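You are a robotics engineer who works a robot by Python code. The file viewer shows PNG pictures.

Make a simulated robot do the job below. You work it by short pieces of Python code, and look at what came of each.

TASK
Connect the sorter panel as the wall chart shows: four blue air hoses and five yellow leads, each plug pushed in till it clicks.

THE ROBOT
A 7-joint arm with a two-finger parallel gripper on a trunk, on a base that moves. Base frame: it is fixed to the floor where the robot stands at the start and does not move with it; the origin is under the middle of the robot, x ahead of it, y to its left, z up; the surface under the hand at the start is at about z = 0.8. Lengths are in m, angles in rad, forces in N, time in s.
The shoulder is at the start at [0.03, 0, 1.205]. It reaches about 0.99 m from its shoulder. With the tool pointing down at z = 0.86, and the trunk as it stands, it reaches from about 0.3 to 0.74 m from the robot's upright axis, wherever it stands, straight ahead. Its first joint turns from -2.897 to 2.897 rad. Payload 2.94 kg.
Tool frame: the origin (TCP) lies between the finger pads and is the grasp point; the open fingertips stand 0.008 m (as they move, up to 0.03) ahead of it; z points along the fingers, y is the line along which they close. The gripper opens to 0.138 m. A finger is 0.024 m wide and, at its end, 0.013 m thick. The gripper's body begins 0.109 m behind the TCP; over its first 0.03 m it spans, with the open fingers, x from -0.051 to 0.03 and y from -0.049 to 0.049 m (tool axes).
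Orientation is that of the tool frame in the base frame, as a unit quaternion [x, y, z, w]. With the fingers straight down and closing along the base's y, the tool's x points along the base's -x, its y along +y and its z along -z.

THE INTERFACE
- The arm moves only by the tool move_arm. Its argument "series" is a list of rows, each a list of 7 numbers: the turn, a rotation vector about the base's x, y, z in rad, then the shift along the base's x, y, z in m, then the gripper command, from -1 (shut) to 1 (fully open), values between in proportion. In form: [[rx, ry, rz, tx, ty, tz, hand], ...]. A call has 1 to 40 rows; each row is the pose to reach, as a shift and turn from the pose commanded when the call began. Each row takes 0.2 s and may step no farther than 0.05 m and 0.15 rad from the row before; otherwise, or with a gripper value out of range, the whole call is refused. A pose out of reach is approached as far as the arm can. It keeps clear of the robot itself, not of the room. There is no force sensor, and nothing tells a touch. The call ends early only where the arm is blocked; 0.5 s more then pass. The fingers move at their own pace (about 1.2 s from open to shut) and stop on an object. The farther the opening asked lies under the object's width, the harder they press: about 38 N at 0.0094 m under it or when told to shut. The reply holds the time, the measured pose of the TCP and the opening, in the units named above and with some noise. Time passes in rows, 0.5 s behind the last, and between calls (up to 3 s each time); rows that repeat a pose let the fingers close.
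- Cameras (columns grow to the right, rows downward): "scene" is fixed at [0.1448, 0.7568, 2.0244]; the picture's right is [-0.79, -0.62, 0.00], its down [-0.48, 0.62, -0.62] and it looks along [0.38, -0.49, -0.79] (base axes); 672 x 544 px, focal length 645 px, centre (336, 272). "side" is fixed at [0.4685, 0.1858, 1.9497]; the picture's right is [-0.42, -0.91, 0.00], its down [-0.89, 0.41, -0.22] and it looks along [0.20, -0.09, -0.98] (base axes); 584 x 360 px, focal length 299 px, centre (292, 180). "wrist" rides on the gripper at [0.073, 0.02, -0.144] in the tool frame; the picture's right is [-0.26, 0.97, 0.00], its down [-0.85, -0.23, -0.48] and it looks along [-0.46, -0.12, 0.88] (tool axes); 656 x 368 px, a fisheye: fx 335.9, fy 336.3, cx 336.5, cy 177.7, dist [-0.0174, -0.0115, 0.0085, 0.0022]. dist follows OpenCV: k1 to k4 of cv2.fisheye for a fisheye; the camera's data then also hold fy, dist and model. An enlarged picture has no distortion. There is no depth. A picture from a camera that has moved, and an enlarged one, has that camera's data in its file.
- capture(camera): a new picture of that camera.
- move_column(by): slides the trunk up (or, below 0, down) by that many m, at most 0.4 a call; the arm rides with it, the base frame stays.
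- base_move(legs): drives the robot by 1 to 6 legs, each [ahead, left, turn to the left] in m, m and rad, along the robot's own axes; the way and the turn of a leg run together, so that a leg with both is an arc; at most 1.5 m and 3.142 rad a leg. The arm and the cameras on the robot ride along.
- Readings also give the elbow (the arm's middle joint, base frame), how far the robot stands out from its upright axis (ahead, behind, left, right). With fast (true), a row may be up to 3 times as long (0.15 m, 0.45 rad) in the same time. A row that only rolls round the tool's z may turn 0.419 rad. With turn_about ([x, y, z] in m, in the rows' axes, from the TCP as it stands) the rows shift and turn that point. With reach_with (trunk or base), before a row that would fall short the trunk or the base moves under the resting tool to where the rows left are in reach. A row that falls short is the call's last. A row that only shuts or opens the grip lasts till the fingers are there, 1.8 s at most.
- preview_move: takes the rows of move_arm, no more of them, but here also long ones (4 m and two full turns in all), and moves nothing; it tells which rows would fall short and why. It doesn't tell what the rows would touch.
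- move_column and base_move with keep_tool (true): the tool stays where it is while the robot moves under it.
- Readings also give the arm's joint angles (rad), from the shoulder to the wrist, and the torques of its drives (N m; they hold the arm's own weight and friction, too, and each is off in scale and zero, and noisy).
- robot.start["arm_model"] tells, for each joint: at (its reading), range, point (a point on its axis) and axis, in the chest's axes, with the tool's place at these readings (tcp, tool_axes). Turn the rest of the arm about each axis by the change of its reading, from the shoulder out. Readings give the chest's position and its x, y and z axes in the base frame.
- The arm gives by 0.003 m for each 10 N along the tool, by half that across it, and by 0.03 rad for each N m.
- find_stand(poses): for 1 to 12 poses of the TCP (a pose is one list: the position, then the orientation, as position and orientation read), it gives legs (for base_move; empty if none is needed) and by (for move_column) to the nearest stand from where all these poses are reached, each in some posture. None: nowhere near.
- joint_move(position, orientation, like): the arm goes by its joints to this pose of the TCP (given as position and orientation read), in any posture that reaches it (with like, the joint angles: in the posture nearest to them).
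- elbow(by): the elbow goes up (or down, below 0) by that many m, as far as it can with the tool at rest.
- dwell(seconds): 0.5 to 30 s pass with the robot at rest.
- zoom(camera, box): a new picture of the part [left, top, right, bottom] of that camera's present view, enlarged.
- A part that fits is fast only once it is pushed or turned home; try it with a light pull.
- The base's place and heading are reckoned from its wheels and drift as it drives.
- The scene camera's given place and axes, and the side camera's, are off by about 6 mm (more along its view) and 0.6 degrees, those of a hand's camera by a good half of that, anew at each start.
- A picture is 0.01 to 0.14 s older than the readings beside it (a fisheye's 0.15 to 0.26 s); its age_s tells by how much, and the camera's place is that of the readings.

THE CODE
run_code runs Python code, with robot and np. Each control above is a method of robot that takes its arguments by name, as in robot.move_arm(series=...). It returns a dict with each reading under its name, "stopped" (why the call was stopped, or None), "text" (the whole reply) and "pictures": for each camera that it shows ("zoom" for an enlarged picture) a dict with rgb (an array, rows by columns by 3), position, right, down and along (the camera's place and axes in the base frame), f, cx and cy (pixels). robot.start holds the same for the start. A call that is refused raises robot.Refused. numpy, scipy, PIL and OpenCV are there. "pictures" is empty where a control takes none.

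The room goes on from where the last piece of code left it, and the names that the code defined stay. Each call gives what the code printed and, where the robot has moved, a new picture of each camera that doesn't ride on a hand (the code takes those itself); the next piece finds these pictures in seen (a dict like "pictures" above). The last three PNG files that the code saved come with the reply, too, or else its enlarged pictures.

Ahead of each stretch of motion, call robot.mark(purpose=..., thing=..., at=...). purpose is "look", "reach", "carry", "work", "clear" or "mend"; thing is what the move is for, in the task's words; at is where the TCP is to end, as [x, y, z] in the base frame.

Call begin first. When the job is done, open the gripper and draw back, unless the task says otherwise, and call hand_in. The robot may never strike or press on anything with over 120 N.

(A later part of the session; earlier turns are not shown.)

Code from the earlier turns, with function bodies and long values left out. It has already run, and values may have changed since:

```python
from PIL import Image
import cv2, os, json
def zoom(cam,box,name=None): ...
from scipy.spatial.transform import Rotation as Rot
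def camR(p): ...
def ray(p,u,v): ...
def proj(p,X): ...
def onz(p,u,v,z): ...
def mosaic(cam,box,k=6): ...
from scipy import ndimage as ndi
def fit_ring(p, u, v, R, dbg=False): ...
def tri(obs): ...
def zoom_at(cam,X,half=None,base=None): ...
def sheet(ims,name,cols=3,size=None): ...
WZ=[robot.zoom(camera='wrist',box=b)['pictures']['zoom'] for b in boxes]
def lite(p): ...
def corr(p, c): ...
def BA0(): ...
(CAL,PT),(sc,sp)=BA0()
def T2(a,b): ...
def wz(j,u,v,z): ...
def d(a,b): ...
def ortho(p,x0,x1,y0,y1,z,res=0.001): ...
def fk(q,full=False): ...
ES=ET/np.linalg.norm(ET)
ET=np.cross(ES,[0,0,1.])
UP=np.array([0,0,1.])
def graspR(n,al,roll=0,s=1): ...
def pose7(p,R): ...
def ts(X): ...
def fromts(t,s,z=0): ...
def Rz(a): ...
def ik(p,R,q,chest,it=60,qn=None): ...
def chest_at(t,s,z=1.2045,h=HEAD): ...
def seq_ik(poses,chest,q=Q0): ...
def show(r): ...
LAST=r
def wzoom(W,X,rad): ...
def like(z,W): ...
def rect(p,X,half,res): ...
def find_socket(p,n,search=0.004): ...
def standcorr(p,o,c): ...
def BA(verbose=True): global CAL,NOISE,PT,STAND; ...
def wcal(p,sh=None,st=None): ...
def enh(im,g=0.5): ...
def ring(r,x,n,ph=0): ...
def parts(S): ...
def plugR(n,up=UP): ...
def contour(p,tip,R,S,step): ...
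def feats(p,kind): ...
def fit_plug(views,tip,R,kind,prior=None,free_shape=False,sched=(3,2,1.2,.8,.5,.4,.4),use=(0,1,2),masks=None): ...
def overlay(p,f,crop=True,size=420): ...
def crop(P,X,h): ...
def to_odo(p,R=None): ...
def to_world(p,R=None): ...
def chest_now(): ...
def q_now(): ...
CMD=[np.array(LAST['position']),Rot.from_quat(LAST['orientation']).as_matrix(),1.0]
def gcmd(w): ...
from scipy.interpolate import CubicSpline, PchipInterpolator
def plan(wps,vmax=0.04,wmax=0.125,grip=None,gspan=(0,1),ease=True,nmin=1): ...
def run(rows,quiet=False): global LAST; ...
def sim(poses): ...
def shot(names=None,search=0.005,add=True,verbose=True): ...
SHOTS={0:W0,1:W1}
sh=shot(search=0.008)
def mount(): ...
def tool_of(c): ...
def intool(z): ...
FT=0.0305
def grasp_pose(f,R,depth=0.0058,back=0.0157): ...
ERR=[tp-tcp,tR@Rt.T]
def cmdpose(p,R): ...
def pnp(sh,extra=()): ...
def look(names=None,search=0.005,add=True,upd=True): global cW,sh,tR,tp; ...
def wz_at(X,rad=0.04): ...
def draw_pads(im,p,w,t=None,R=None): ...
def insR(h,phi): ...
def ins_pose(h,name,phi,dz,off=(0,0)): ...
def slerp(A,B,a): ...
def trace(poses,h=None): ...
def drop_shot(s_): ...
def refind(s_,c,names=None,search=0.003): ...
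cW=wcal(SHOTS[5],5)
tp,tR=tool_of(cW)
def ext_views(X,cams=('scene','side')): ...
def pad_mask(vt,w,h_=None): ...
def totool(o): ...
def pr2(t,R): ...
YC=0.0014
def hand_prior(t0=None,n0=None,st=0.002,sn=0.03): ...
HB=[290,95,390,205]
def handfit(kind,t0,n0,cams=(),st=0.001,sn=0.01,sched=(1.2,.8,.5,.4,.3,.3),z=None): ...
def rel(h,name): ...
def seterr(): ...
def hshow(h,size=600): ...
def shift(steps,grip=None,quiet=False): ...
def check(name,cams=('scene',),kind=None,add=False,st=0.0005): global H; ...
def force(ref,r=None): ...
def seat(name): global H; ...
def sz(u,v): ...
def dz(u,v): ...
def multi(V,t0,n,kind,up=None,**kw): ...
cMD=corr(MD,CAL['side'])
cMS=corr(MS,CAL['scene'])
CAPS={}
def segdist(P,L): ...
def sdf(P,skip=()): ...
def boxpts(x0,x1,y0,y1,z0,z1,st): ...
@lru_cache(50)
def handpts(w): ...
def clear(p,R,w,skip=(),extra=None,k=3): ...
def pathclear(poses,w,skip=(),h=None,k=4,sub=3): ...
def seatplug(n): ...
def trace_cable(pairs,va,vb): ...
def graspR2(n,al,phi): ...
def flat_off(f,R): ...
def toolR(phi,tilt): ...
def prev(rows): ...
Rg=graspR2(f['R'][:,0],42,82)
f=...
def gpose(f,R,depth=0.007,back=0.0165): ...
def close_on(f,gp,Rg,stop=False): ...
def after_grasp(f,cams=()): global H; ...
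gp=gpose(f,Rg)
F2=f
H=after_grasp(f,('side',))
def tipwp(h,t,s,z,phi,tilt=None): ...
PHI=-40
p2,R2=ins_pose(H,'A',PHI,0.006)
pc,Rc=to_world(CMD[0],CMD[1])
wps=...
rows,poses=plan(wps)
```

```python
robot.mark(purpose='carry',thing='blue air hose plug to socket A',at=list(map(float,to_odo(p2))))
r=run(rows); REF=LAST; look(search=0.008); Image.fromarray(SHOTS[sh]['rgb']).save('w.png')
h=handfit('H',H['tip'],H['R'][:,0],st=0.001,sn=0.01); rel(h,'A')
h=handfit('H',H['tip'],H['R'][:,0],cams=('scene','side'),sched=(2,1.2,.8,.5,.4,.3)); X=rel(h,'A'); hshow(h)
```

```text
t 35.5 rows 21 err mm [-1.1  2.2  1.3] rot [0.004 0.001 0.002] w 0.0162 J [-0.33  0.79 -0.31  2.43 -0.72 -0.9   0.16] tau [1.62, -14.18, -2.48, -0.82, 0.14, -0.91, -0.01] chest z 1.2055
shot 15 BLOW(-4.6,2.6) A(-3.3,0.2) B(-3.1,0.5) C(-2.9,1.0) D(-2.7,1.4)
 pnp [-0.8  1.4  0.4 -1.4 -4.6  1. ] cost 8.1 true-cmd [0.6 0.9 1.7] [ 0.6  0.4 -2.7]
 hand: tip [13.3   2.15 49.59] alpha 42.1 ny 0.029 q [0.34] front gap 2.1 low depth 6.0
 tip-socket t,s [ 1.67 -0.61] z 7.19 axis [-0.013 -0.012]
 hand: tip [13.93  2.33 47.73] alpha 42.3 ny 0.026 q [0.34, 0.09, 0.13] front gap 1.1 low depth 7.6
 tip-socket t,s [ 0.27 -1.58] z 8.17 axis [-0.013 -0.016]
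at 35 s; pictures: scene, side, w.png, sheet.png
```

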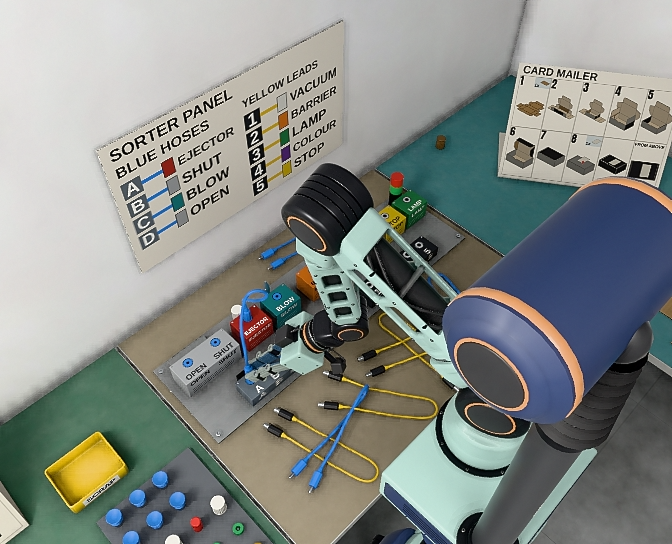

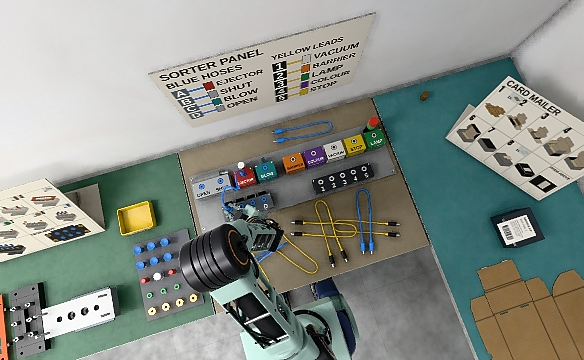

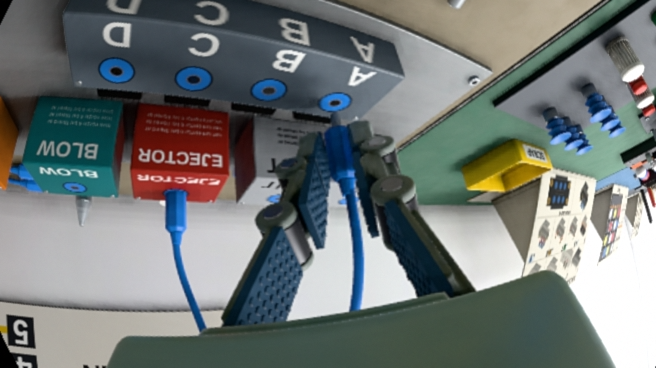

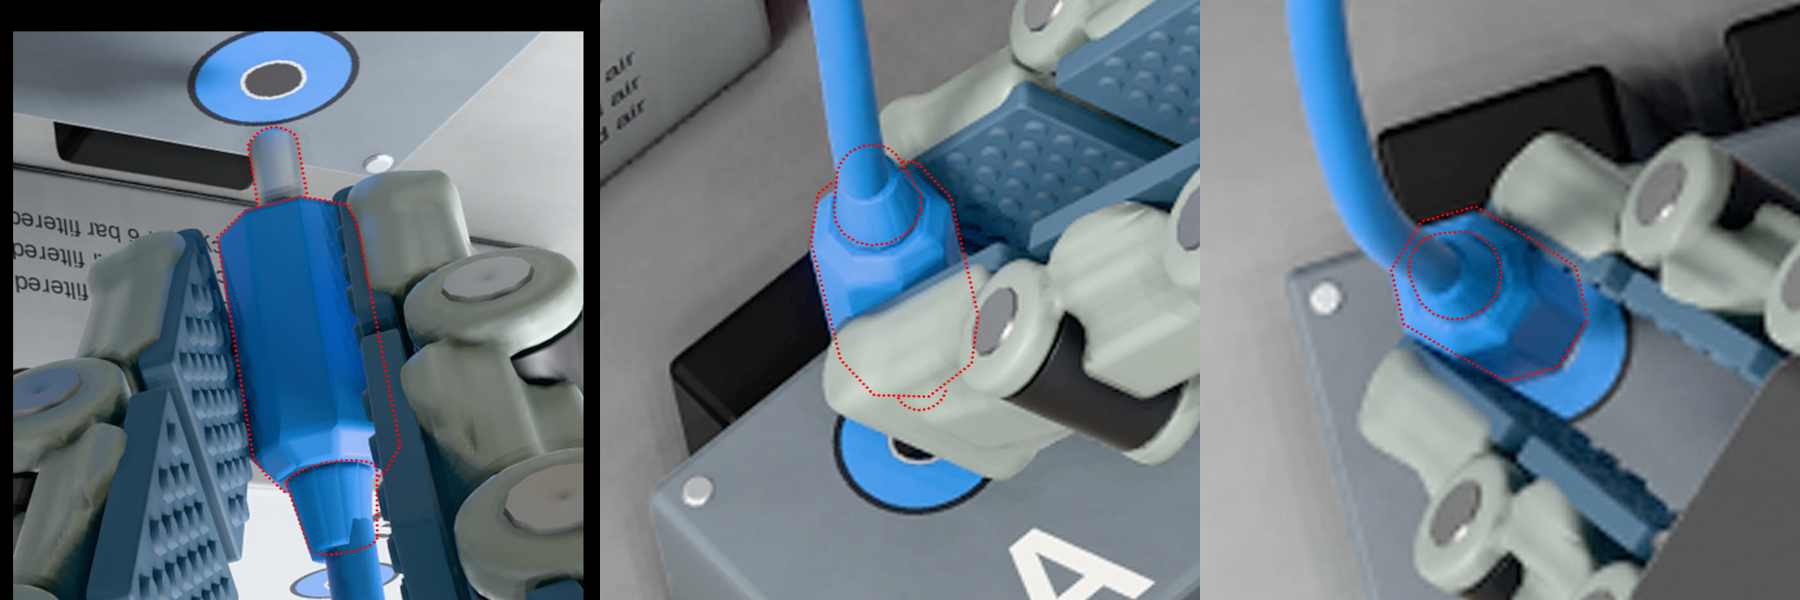

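```python
def to_mouth(name,cams,z=0.0008):
    global X
    seterr(); pc,Rc=to_world(CMD[0],CMD[1])
    n=tR@H['R'][:,0]; rv=np.cross(n,-UP); R=Rot.from_rotvec(rv).as_matrix()@tR if np.linalg.norm(rv)>0.012 else tR
    X=tp+tR@H['tip']-PT[name]
    wps=[cmdpose(PT[name]+z*UP-R@H['tip'],R)]
    hmid=max(0.55*X[2],z+0.001); pm=cmdpose(PT[name]+hmid*UP-R@H['tip'],R); rows=[]
    for p_,R_ in ([pm] if X[2]>0.003 else [])+wps:
        po,Ro=to_odo(p_,R_); rows.append([*map(float,Rot.from_matrix(Ro@CMD[1].T).as_rotvec()),*map(float,po-CMD[0]),CMD[2]])
    run(rows); X=check(name,cams); return X
def push(name,over=0.008):
    global REF
    REF=LAST; X=tp+tR@H['tip']-PT[name]; lat=-X*[1,1,0]; D=X[2]+0.0132
    shift([lat-d_*UP for d_ in (0.003,0.007,0.011,D,D+over*0.5,D+over)]); F=force(REF); look(add=False); X=rel(H,name)
    H['vs']=[intool(robot.zoom(camera='wrist',box=HB)['pictures']['zoom'])]; return X,F
def pull(name,F=5.5):
    pc,Rc=to_world(CMD[0],CMD[1]); up=(tp-pc)[2]-E_FREE+0.002+F/2600
    robot.mark(purpose='work',thing='light pull on the plug in '+name.replace('n','socket '),at=list(map(float,CMD[0]+up*UP)))
    shift([up*0.55*UP,up*UP]); F=force(REF); look(add=False); X=rel(H,name)
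    H['vs']=H['vs'][:1]+[intool(robot.zoom(camera='wrist',box=HB)['pictures']['zoom'])]; return X,F
H=h
robot.mark(purpose='work',thing='push the hose plug into socket A',at=list(map(float,CMD[0]-X-0.013*UP)))
X=to_mouth('A',('scene','side')); E_FREE=ERR[0][2]; keep=[overlay(v,H,size=500) for v in H['vs']]
if np.linalg.norm(X[:2])<0.0008:
    X,F=push('A'); keep.append(overlay(H['vs'][0],H,size=500))
sheet(keep,'sheet',cols=4)
```

```text
t 36.4 rows 2 err mm [0.6 0.4 2.5] rot [ 0.     0.001 -0.001] w 0.0162 J [-0.32  0.83 -0.3   2.42 -0.7  -0.94  0.13] tau [1.58, -13.99, -1.93, -0.59, 0.22, -1.22, -0.13] chest z 1.2055
shot 16 A(-3.3,-1.1) B(-3.3,-0.2) C(-3.3,0.6) D(-3.3,1.4)
 pnp [-0.5  1.9 -0.7 -0.6 -0.7 -0.7] cost 4.4 true-cmd [1.3 0.3 1.5] [-2.   1.8 -0.1]
 hand: tip [13.67  2.23 48.77] alpha 42.2 ny 0.028 q [0.31, 0.17, 0.25] front gap 1.7 low depth 6.7
 tip-socket t,s [ 1.35 -0.11] z -0.09 axis [-0.002 -0.001]
at 36 s; pictures: scene, side, sheet.png
```

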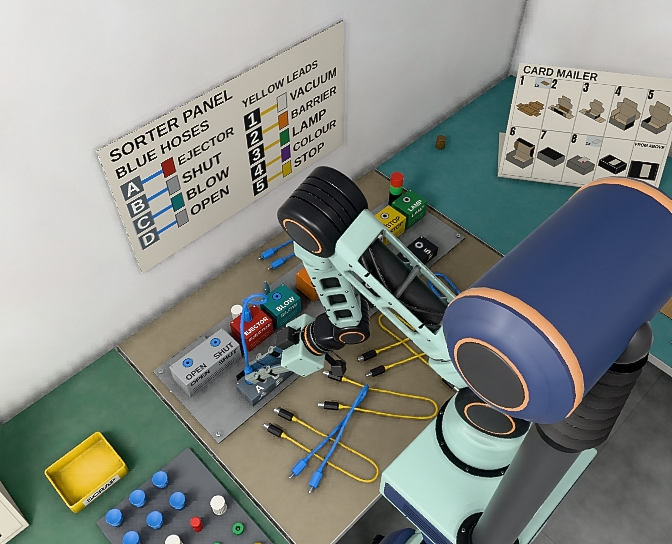

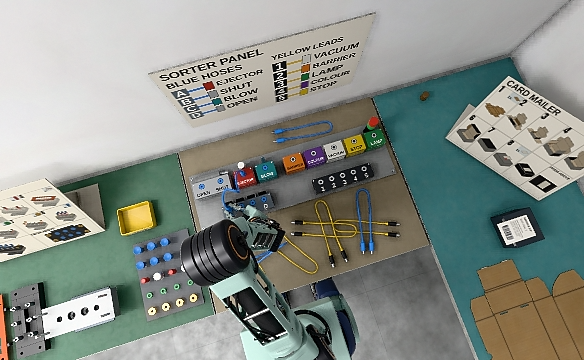

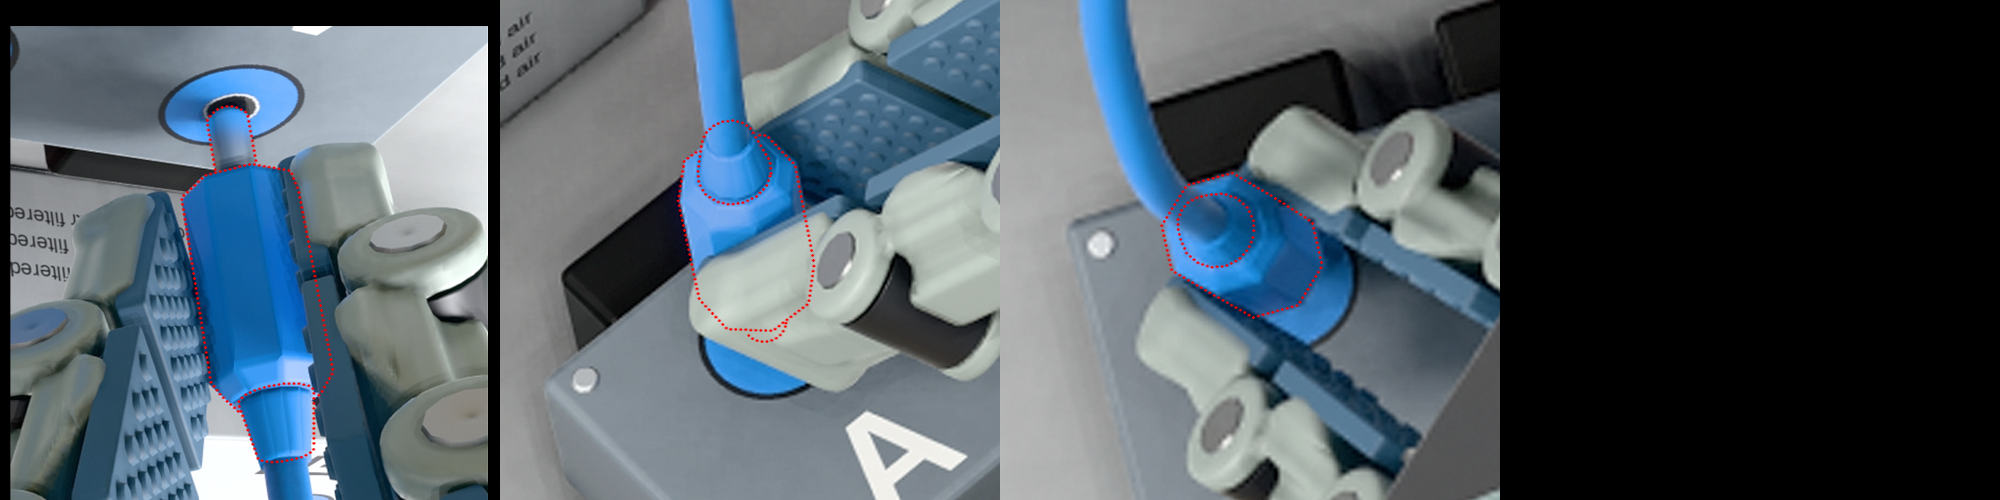

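```python
def push(name,over=0.008):
    global REF
    REF=LAST; X=tp+tR@H['tip']-PT[name]; lat=-X*[1,1,0]; D=X[2]+0.0132
    first=[max(X[2]-0.0003,0)] if np.linalg.norm(lat)>0.0005 else []
    shift([lat-d_*UP for d_ in first+[X[2]+0.003,X[2]+0.007,X[2]+0.011,D+0.001,D+over*0.65,D+over]]); F=force(REF); look(add=False); X=rel(H,name)
    H['vs']=[intool(robot.zoom(camera='wrist',box=HB)['pictures']['zoom'])]; return X,F
X,F=push('A'); hshow(H)
```

```text
t 37.9 rows 7 err mm [-0.6  0.  10.3] rot [ 0.01  -0.014  0.003] w 0.0162 J [-0.31  0.89 -0.3   2.41 -0.67 -1.    0.1 ] tau [1.05, -6.66, -1.74, 1.35, -0.05, 2.34, -0.05] chest z 1.2067
 force on hand t,s,z [-1.7 -0.7 18.8]
shot 17 BLOW(0.3,0.1) B(-0.1,0.7) C(-0.3,0.4) D(-0.7,0.3)
 pnp [-0.4  0.3  0.9  2.4 -2.3 -1. ] cost 6.8 true-cmd [0.9 0.1 9. ] [  4.7 -11.3   0.4]
 tip-socket t,s [0.16 0.16] z -13.32 axis [0.01  0.008]
at 38 s; pictures: scene, side, sheet.png
```

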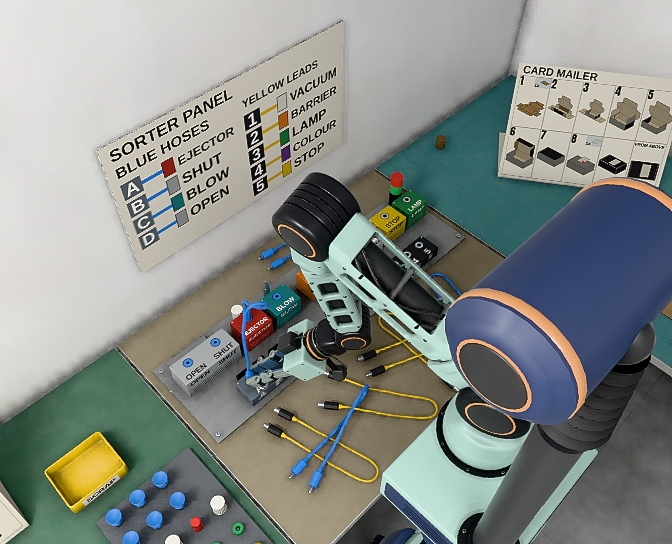

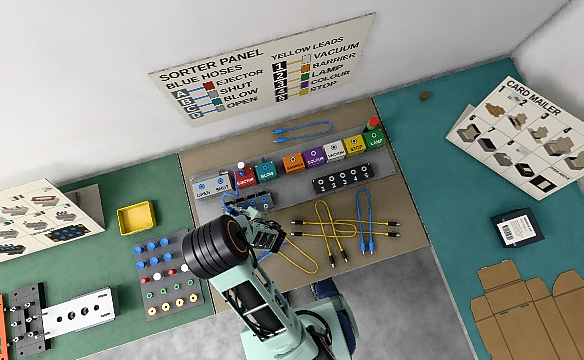

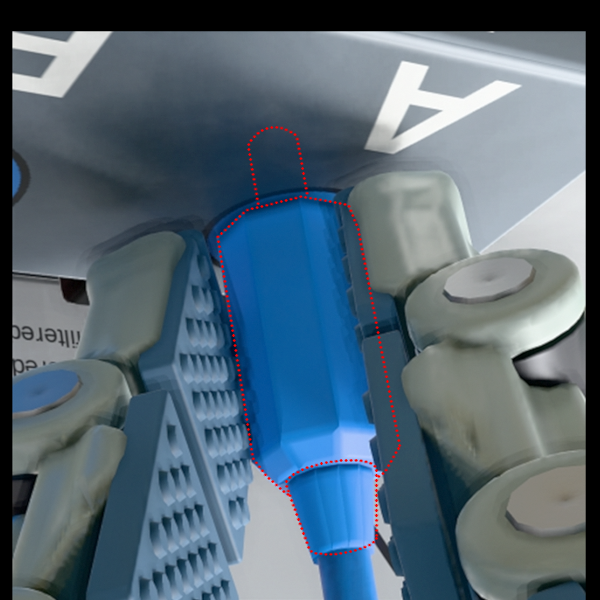

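```python
def pull(name,F=5.5):
    pc,Rc=to_world(CMD[0],CMD[1]); up=(tp-pc)[2]-E_FREE+0.003+F/2600
    robot.mark(purpose='work',thing='light pull on the plug in socket '+(name[1:] if name[0]=='n' else name),at=list(map(float,CMD[0]+up*UP)))
    shift([up*0.6*UP,up*UP]); F=force(REF); look(add=False); X=rel(H,name)
    H['vs']=H['vs'][:1]+[intool(robot.zoom(camera='wrist',box=HB)['pictures']['zoom'])]; return X,F
X,F=pull('A')
zs=zoom('scene',[190,270,330,400]); zd=zoom('side',[195,150,295,230])
sheet([overlay(H['vs'][1],H,size=544),zs,cv2.resize(zd['rgb'],(882,544))[:,100:772]],'sheet',cols=3,size=None) if False else sheet([zs,cv2.resize(zd['rgb'],(882,544))],'sheet',cols=2)
```

```text
t 38.7 rows 2 err mm [ 0.7  2.4 -0.8] rot [-0.007  0.01  -0.001] w 0.0162 J [-0.32  0.86 -0.29  2.41 -0.67 -0.95  0.12] tau [1.1, -18.01, -1.97, -1.04, -0.07, -2.74, 0.08] chest z 1.2064
 force on hand t,s,z [ 2.5  0.2 -9.9]
shot 18 BLOW(-0.0,0.6) B(-0.1,0.2) C(0.0,0.2) D(0.1,0.2)
 pnp [ 0.2 -0.1  0.1 -0.8 -2.6  0.5] cost 2.1 true-cmd [ 1.6  1.  -3.1] [-9.4  8.2 -3.2]
 tip-socket t,s [0.05 0.25] z -13.25 axis [-0.007 -0.009]
at 39 s; pictures: scene, side, sheet.png
```

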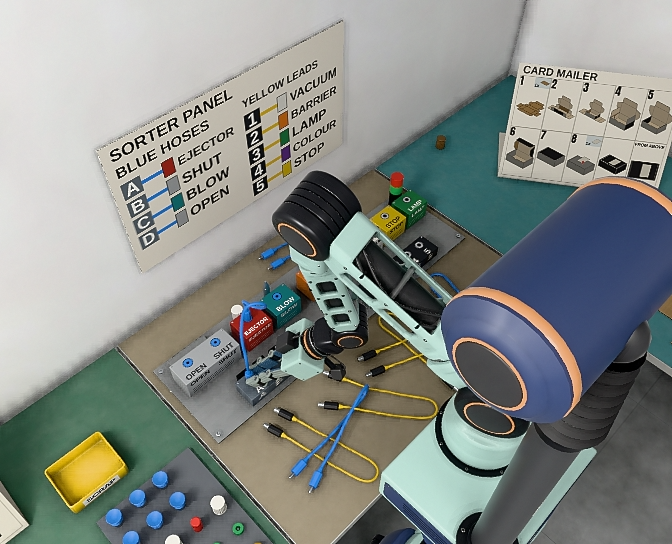

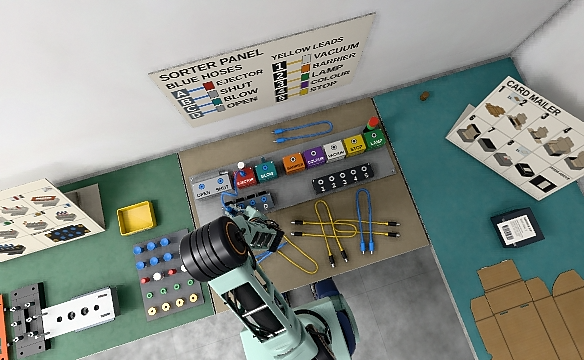

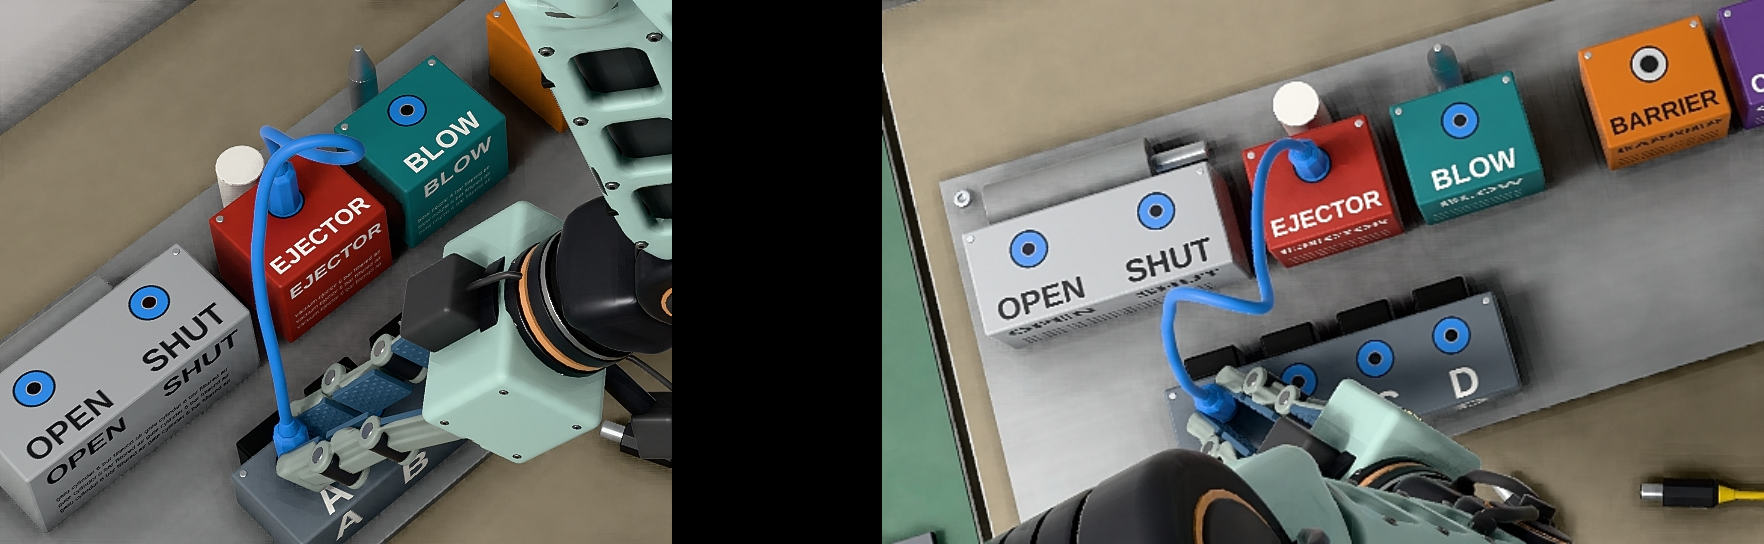

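```python
seatplug('A')
czs=corr(zs,CAL['scene']); czd=corr(zd,CAL['side'])
def dz(u,v): return np.array([(u-882)*584/882,v*584/882])
def curve3d(va,A,vb,B,n=40):
    """match two hand-picked polylines by their rays' closeness (dynamic time warp)"""
    def dens(P,m):
        P=np.array(P,float); d=np.r_[0,np.cumsum(np.linalg.norm(np.diff(P,axis=0),axis=1))]; return PchipInterpolator(d,P)(np.linspace(0,d[-1],m))
    A=dens(A,n*2);B=dens(B,n*2); ra=ray(va,A[:,0],A[:,1]); rb=ray(vb,B[:,0],B[:,1]); cr=np.cross(ra[:,None],rb[None]); C=np.abs(cr@(vb['position']-va['position']))/np.linalg.norm(cr,axis=-1)
    m=len(A); D=np.full((m+1,m+1),1e9); D[0,0]=0
    for i in range(m):
        for j in range(m): D[i+1,j+1]=C[i,j]+min(D[i,j],D[i,j+1]+1e-4,D[i+1,j]+1e-4)
    i=j=m; out=[]
    while i>0 and j>0:
        out.append(tri([(va,A[i-1]),(vb,B[j-1])])[0]); k_=np.argmin([D[i-1,j-1],D[i-1,j],D[i,j-1]]); i-=k_!=2; j-=k_!=1
    out=ndi.gaussian_filter1d(np.array(out[::-1]),2,axis=0,mode='nearest'); return out[np.linspace(0,len(out)-1,16).astype(int)]
def pts3(L): print([tuple(int(round(x*1000)) for x in np.r_[ts(p),p[2]]) for p in L])
L=curve3d(czs,[(284,172),(267,132),(300,148),(335,160),(358,152),(335,141),(295,148),(270,175),(258,230),(268,310),(287,425)],czd,[dz(*x) for x in [(1302,150),(1275,150),(1258,190),(1262,250),(1266,292),(1245,307),(1205,297),(1175,296),(1168,340),(1185,382),(1205,398)]]); pts3(L); CAPS['c1']=(L,0.0035)
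V=ext_views(PT['H3a']-0.026*ES); f=multi(V,PT['H3a']-0.002*UP,np.array([0,1,-.05]),'H',sched=(3,2,1.2,.8,.5,.4)); hshow(f,400)
Rg=graspR(f['R'][:,0],np.radians(43)); gp=gpose(f,Rg,depth=0.006,back=0.017); print(clear(gp,Rg,0.028),flat_off(f,Rg))
pc,Rc=to_world(CMD[0],CMD[1])
wps=[(pc-0.05*Rc[:,2],Rc),(fromts(.50,.42,.93),toolR(25,0)),(gp+0.055*UP-0.01*Rg[:,2],Rg)]
rows,poses=plan(wps); trace(poses); pathclear(poses,0.028); prev(rows)
```

```text
[(747, 343, 896), (738, 352, 938), (718, 360, 966), (700, 362, 980), (679, 364, 994), (661, 365, 1009), (644, 367, 1037), (644, 377, 1052), (651, 391, 1052), (658, 403, 1036), (661, 410, 1006), (656, 417, 989), (647, 423, 968), (643, 427, 943), (640, 429, 910), (639, 430, 876)]
 plug tip t,s [0.4372 0.5043] z 0.804 n t,s [-0.104  0.995] nz 0.0 q [0.66, 0.02]
[(-0.1, 'table', 'finger'), (111.8, 'plate', 'knuckle'), (114.3, 'MA', 'body')] 0.14546030659407544
 rows 25 end J [0.89 1.06 0.72 2.47 0.61 0.19 0.5 ] min margin [1.97 0.99 1.85 0.   2.14 1.04 2.08] max err 0.0116
 clear [(4.9, 'PA', 'finger', 0), (8.7, 'MA', 'finger', 0), (14.1, 'c1', 'finger', 0), (17.8, 'valves', 'finger', 0)]
 preview: would fall short: row 4, 5, 6 (row 4: joint 4 at its end (1 is at the shoulder); short by 0.007 m and 0.052 rad; another posture of the arm reaches the last pose; with reach_with the robot looks for a place from which the rows are in reach)
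at 39 s; pictures: scene, side, sheet.png
```

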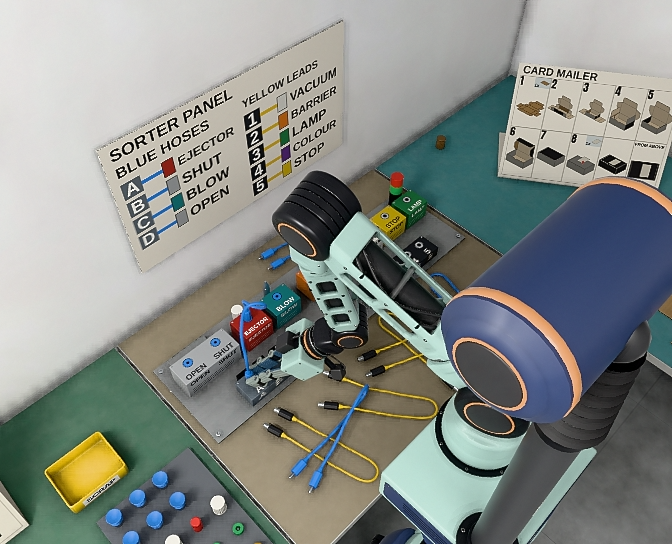

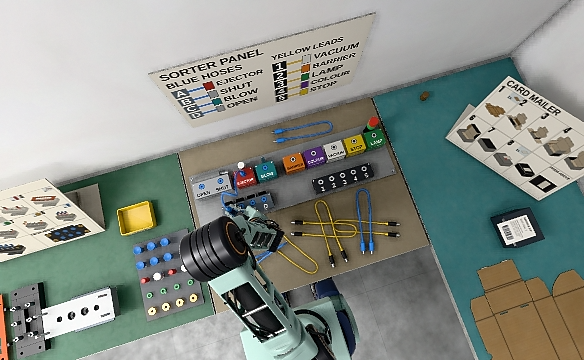

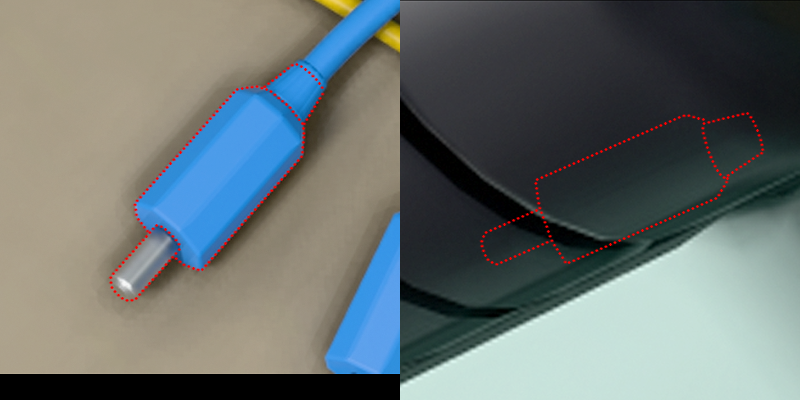

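```python
def old_views(c): return [crop(cMS,c,150),crop(cMD,c,100)]
V=[ext_views(PT['H3a']-0.026*ES,('scene',))[0]]+old_views(PT['H3a']-0.026*ES)[1:]+[wcal(WZ[5],0)]
f=multi(V,PT['H3a']-0.002*UP,np.array([0,1,-.05]),'H',sched=(3,2,1.2,.8,.5,.4)); F3=f
Rg=graspR(f['R'][:,0],np.radians(43)); gp=gpose(f,Rg,depth=0.006,back=0.017); print(clear(gp,Rg,0.028),flat_off(f,Rg))
def phitilt(R):
    y=R[:,1]; L=np.cross(y,UP)*1.0; L/=np.linalg.norm(L); 
    if L@R[:,0]<0: L=-L
    return np.degrees(np.arctan2(L@ES,-L@ET)),np.degrees(np.arctan2(-R[:,2]@L,-R[:,2]@UP)),L
def leave(back=0.035,up=0.012,dt=-11):
    pc,Rc=to_world(CMD[0],CMD[1]); ph,ti,L=phitilt(Rc); R=Rot.from_rotvec(np.cross(UP,L)*np.radians(dt)).as_matrix()@Rc
    return (pc+FT*Rc[:,2]+back*L+up*UP-FT*R[:,2],R)
def plan(wps,vmax=0.04,wmax=0.125,grip=None,gspan=(0,1),ease=True,nmin=1):
    p0,R0=to_world(CMD[0],CMD[1]); P=[p0]+[np.array(w[0],float) for w in wps]; Rs=[R0]+[w[1] for w in wps]
    rv=[Rot.from_matrix(b@a.T).as_rotvec() for a,b in zip(Rs,Rs[1:])]
    L=np.array([max(np.linalg.norm(b-a)/vmax,np.linalg.norm(r)/wmax,1e-3) for a,b,r in zip(P,P[1:],rv)]); T=np.r_[0,np.cumsum(L)]
    u=np.linspace(0,T[-1],400); seg=np.clip(np.searchsorted(T,u,side='right')-1,0,len(L)-1); a=(u-T[seg])/L[seg]
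    pos=np.array([P[i]+(P[i+1]-P[i])*x for i,x in zip(seg,a)]); qs=np.array([Rot.from_matrix(Rot.from_rotvec(rv[i]*x).as_matrix()@Rs[i]).as_quat() for i,x in zip(seg,a)])
    for i in range(1,400):
        if qs[i]@qs[i-1]<0: qs[i]*=-1
    if len(wps)>1:
        sg=min(0.6/T[-1]*400,30); m=int(4*sg)+1
        def sm(x): y=np.r_[2*x[0]-x[m:0:-1],x,2*x[-1]-x[-2:-m-2:-1]]; return ndi.gaussian_filter1d(y,sg,axis=0)[m:-m]
        pos=sm(pos); qs=sm(qs)
    for n in range(max(nmin,1),60):
        v=np.ones(n)
        if ease and n>=3: v[0]=0.45; v[-1]=0.06; v[-2]=0.45
        if ease and n>=7: v[1]=0.85; v[-2]=0.33; v[-3]=0.72
        if v.sum()>=T[-1] and (n>=3 or not ease or T[-1]<0.3): break
    s=np.cumsum(v)/v.sum()*T[-1]; rows=[]; poses=[]
    for j,x in enumerate(s):
        p=np.array([np.interp(x,u,pos[:,c]) for c in range(3)]); q=np.array([np.interp(x,u,qs[:,c]) for c in range(4)]); R=Rot.from_quat(q).as_matrix()
        if j==n-1: p,R=P[-1],Rs[-1]
        po,Ro=to_odo(p,R); g=CMD[2] if grip is None else CMD[2]+(grip-CMD[2])*np.clip(((j+1)/n-gspan[0])/max(gspan[1]-gspan[0],1e-6),0,1)
        rows.append([*map(float,Rot.from_matrix(Ro@CMD[1].T).as_rotvec()),*map(float,po-CMD[0]),float(g)]); poses.append((p,R))
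    return rows,poses
wps=[leave(),(fromts(.535,.41,.92),toolR(10,5)),(fromts(.47,.43,.895),toolR(60,-25)),(gp+0.05*UP-0.005*Rg[:,2],Rg)]
rows,poses=plan(wps); trace(poses); pathclear(poses,0.028); prev(rows); hshow(f,400)
```

```text
plug tip t,s [0.4366 0.5047] z 0.8057 n t,s [-0.103  0.995] nz -0.004 q [0.68, 0.69, 0.58]
[(1.8, 'table', 'finger'), (112.8, 'plate', 'knuckle'), (116.1, 'MA', 'body')] 0.5101221871673408
 rows 25 end J [0.92 1.12 0.75 2.47 0.36 0.14 0.73] min margin [1.94 0.94 1.82 0.1  2.1  1.13 2.07] max err 0.0
 clear [(5.0, 'PA', 'finger', 0), (6.0, 'MA', 'finger', 0), (14.9, 'c1', 'finger', 0), (15.6, 'valves', 'finger', 0)]
 preview: every row is in reach
at 39 s; pictures: scene, side, sheet.png
```

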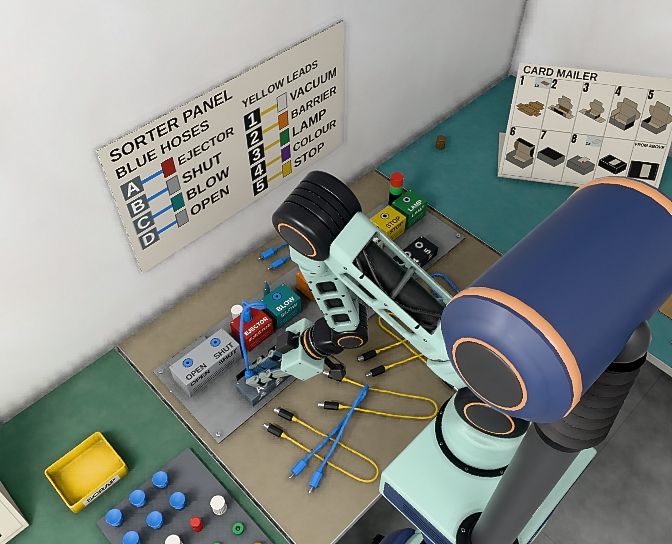

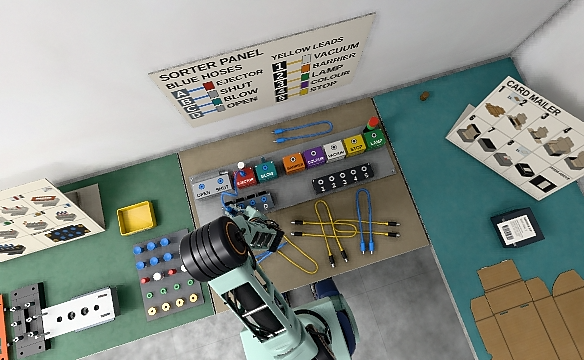

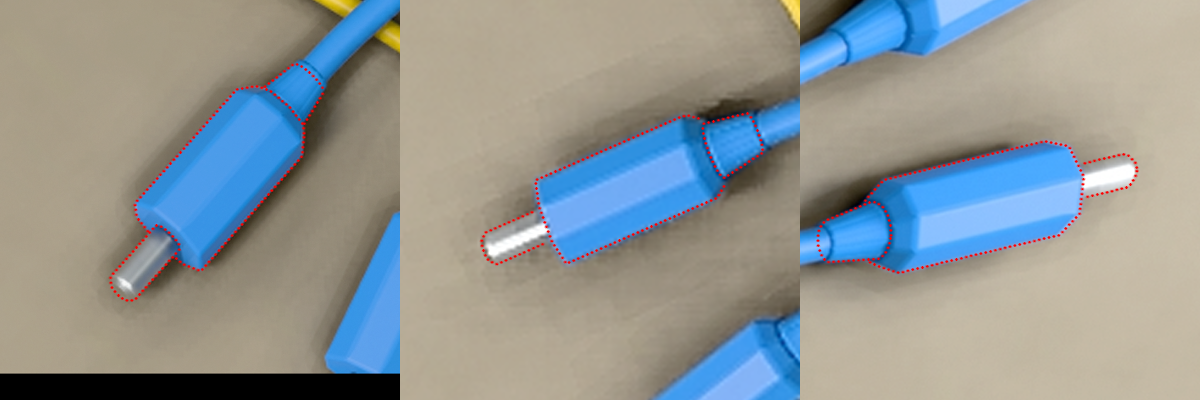

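```python
ZT=0.798
def release(w=0.028,dz=-0.003):
    robot.mark(purpose='clear',thing='seated plug',at=list(map(float,to_odo(leave()[0]))))
    return shift([dz*UP],grip=gcmd(w),quiet=True)
def go(wps,**kw):
    rows,poses=plan(wps,**kw); return run(rows)
release()
robot.mark(purpose='reach',thing='second blue air hose, first plug',at=list(map(float,to_odo(gp))))
r=go(wps); look(search=0.006); Image.fromarray(SHOTS[sh]['rgb']).save('w.png')
def loc(f,sig=0.0002):
    """hand pose from a plug whose place is known: shifts the camera so that the fit agrees"""
    global cW,tp,tR
    z=wz_at(f['tip']-0.026*f['R'][:,0]); pr=lambda t,R:np.r_[(t[2]-f['tip'][2])/0.0007,(R[:,0]-f['R'][:,0])/0.005,(R[:,1]-f['R'][:,1])/0.02]
    g=fit_plug([z],f['tip'],f['R'],f['kind'],prior=pr,sched=(3,2,1.2,.8,.5,.4)); g['vs']=[z]; print(' seen minus known',((g['tip']-f['tip'])*1000).round(1),g['q']); return g
g=loc(f); hshow(g,400)
```

```text
t 44.9 rows 25 err mm [-0.2  0.5  2.4] rot [-0.002 -0.002 -0.001] w 0.0277 J [0.92 1.11 0.76 2.47 0.39 0.14 0.72] tau [1.03, -11.43, 4.4, 2.69, 0.05, 1.07, -0.02] chest z 1.2038
shot 19 B(-2.1,-0.6)
 pnp [ 0.8 -0.9 -0.7  0.4  1.1 -0.8] cost 2.3 true-cmd [0.4 2.  1.2] [-1.2 -2.3  0.9]
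 seen minus known [-0.1  0.5  0.6] [0.55]
at 45 s; pictures: scene, side, w.png, sheet.png
```

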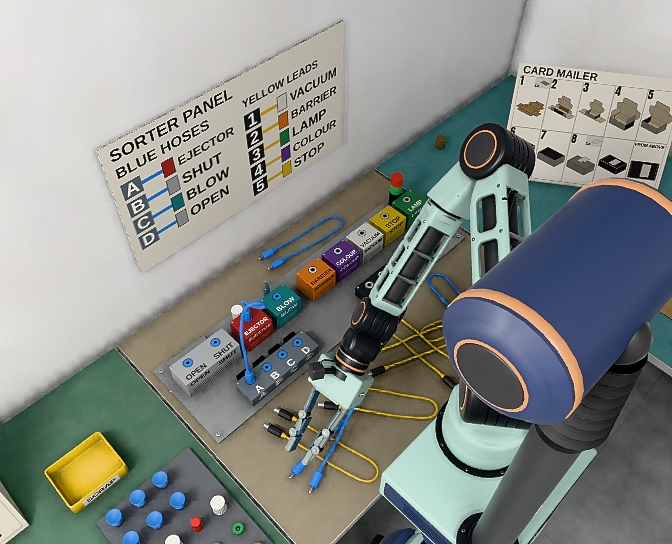

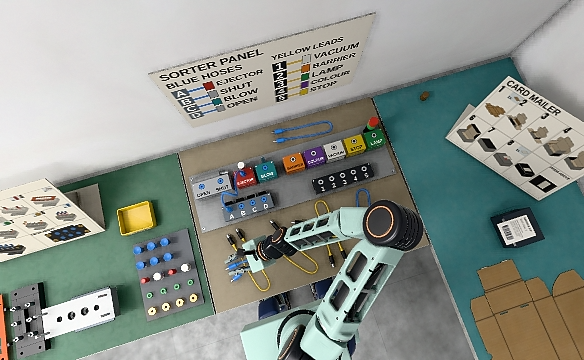

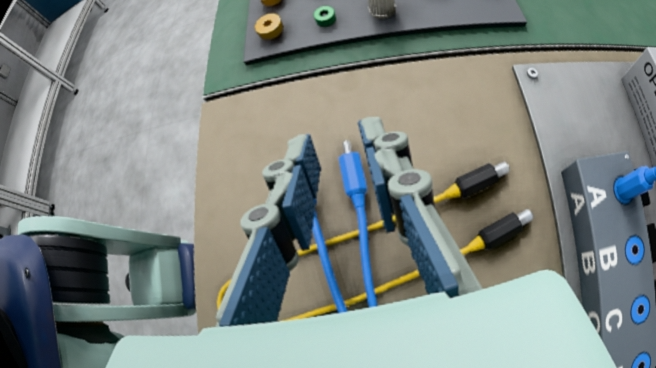

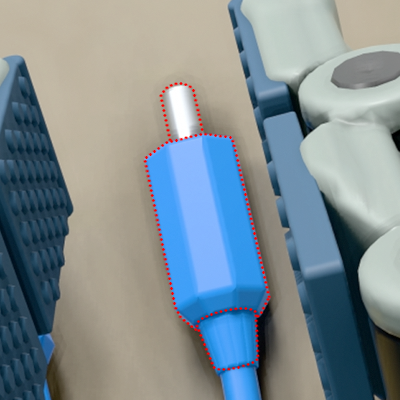

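```python
gp=gpose(g,Rg,depth=0.0058,back=0.0172); r=close_on(g,gp,Rg); H=after_grasp(F3,('scene','side')); hshow(H,500)
```

```text
t 46.8 rows 6 err mm [0.2 0.6 0.2] rot [-0.006 -0.005  0.   ] w 0.0158 J [0.88 1.28 0.67 2.39 0.34 0.07 0.65] tau [1.04, -11.82, 4.84, 3.32, 0.08, 1.13, 0.0] chest z 1.2038
shot 20 
 pnp [0. 0. 0. 0. 0. 0.] cost 0.0 true-cmd [ 0.5  2.3 -1.2] [-1.9 -5.4  2.6]
 before closing: grip point [-4.7  1.2 27.4] n [0.682 0.002 0.731]
 expected tip [15.78  1.4  49.32] 43.0
 hand: tip [16.66 -0.28 48.52] alpha 43.5 ny -0.017 q [0.08, 0.42, 0.15] front gap 3.3 low depth 8.4
at 47 s; pictures: scene, side, sheet.png
```

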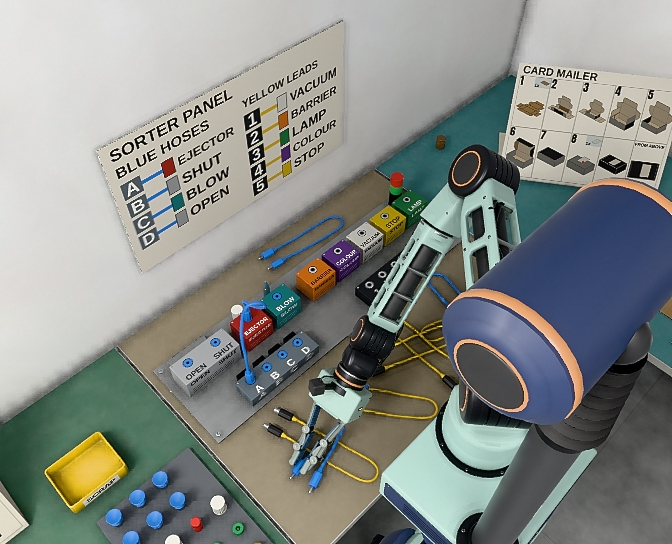

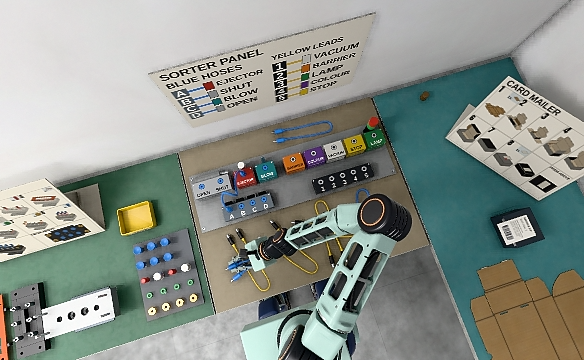

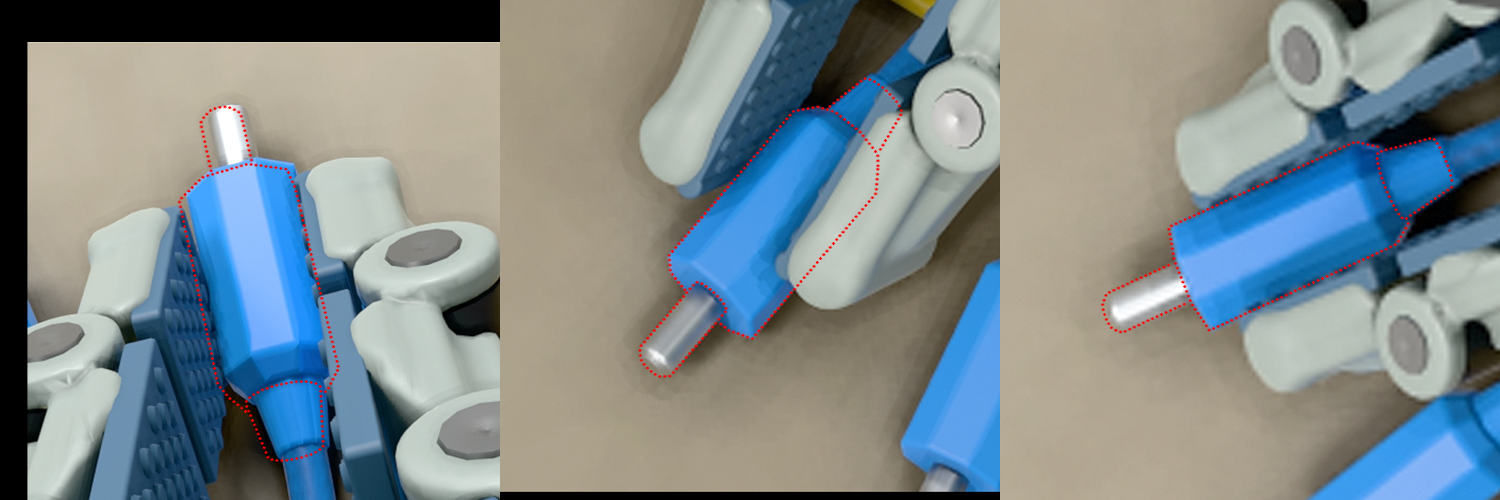

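```python
H=after_grasp(F3); 
pc,Rc=to_world(CMD[0],CMD[1]); ph,ti,_=phitilt(Rc); print(ph,ti)
w1=tipwp(H,.455,.505,.832,ph+2,ti); w2=tipwp(H,.535,.515,.842,ph-14,ti+3)
rows,poses=plan([w1,w2],vmax=0.03); trace(poses,H); pathclear(poses,0.016,h=H,skip=('table',)); 
print('tail dir',ts(-(w2[1]@H['R'][:,0])))
ok=prev(rows)
```

```text
shot 21 
 pnp [0. 0. 0. 0. 0. 0.] cost 0.0 true-cmd [ 0.5  2.3 -1.2] [-1.9 -5.4  2.6]
 before closing: grip point [-4.7  1.2 27.4] n [0.682 0.002 0.731]
 expected tip [15.78  1.4  49.32] 43.0
 hand: tip [15.85  0.55 52.12] alpha 42.3 ny -0.013 q [0.28] front gap 5.6 low depth 6.0
84.15749166284577 -46.81428862846731
 rows 7 end J [0.51 1.05 0.6  2.   0.33 0.56 0.83] min margin [1.97 0.81 1.85 0.17 2.47 1.45 2.17] max err 0.0
 tip t,s,z [(443, 505, 816), (484, 509, 836), (525, 514, 841), (535, 515, 842)]
 clear [(8.5, 'c1', 'wrist', 6), (35.3, 'MA', 'knuckle', 6), (41.4, 'plate', 'finger', 6), (46.2, 'PA', 'knuckle', 6)]
tail dir [ 0.3508 -0.934 ]
 preview: every row is in reach
at 47 s; pictures: scene, side, 355_zoom.png
```

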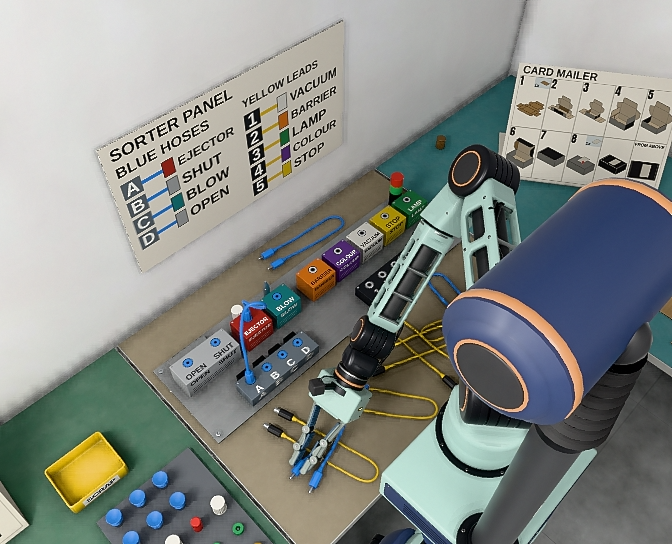

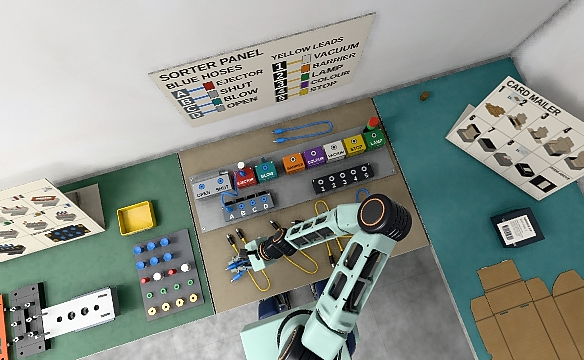

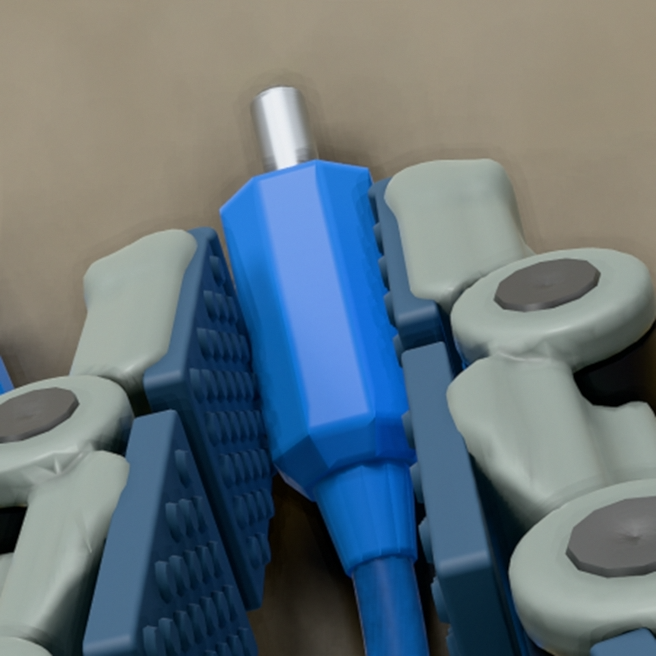

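```python
w2=tipwp(H,.535,.515,.842,ph-8,ti+3)
rows,poses=plan([w1,w2],vmax=0.03); pathclear(poses,0.016,h=H,skip=('table',))
robot.mark(purpose='carry',thing='second blue air hose to the SHUT socket',at=list(map(float,to_odo(ins_pose(H,'SHUT',80,0.006)[0]))))
r=run(rows); look(search=0.006); 
zs=zoom('scene',[230,330,450,510]); zd=zoom('side',[200,200,340,300])
sheet([zs,cv2.resize(zd['rgb'],(882,544))],'sheet',cols=2); Image.fromarray(SHOTS[sh]['rgb']).save('w.png')
```

```text
clear [(27.1, 'c1', 'wrist', 6), (37.8, 'MA', 'knuckle', 6), (43.0, 'plate', 'finger', 6), (52.1, 'PA', 'knuckle', 6)]
t 48.7 rows 7 err mm [0.7 1.1 2.1] rot [-0.004 -0.004 -0.002] w 0.0158 J [0.59 1.06 0.65 2.08 0.34 0.44 0.87] tau [1.24, -14.43, 4.74, 0.53, 0.49, 0.78, -0.04] chest z 1.2066
shot 22 
 pnp [0. 0. 0. 0. 0. 0.] cost 0.0 true-cmd [0.1 1.6 1.2] [-3.4 -3.8 -3.4]
at 49 s; pictures: scene, side, sheet.png, w.png
```

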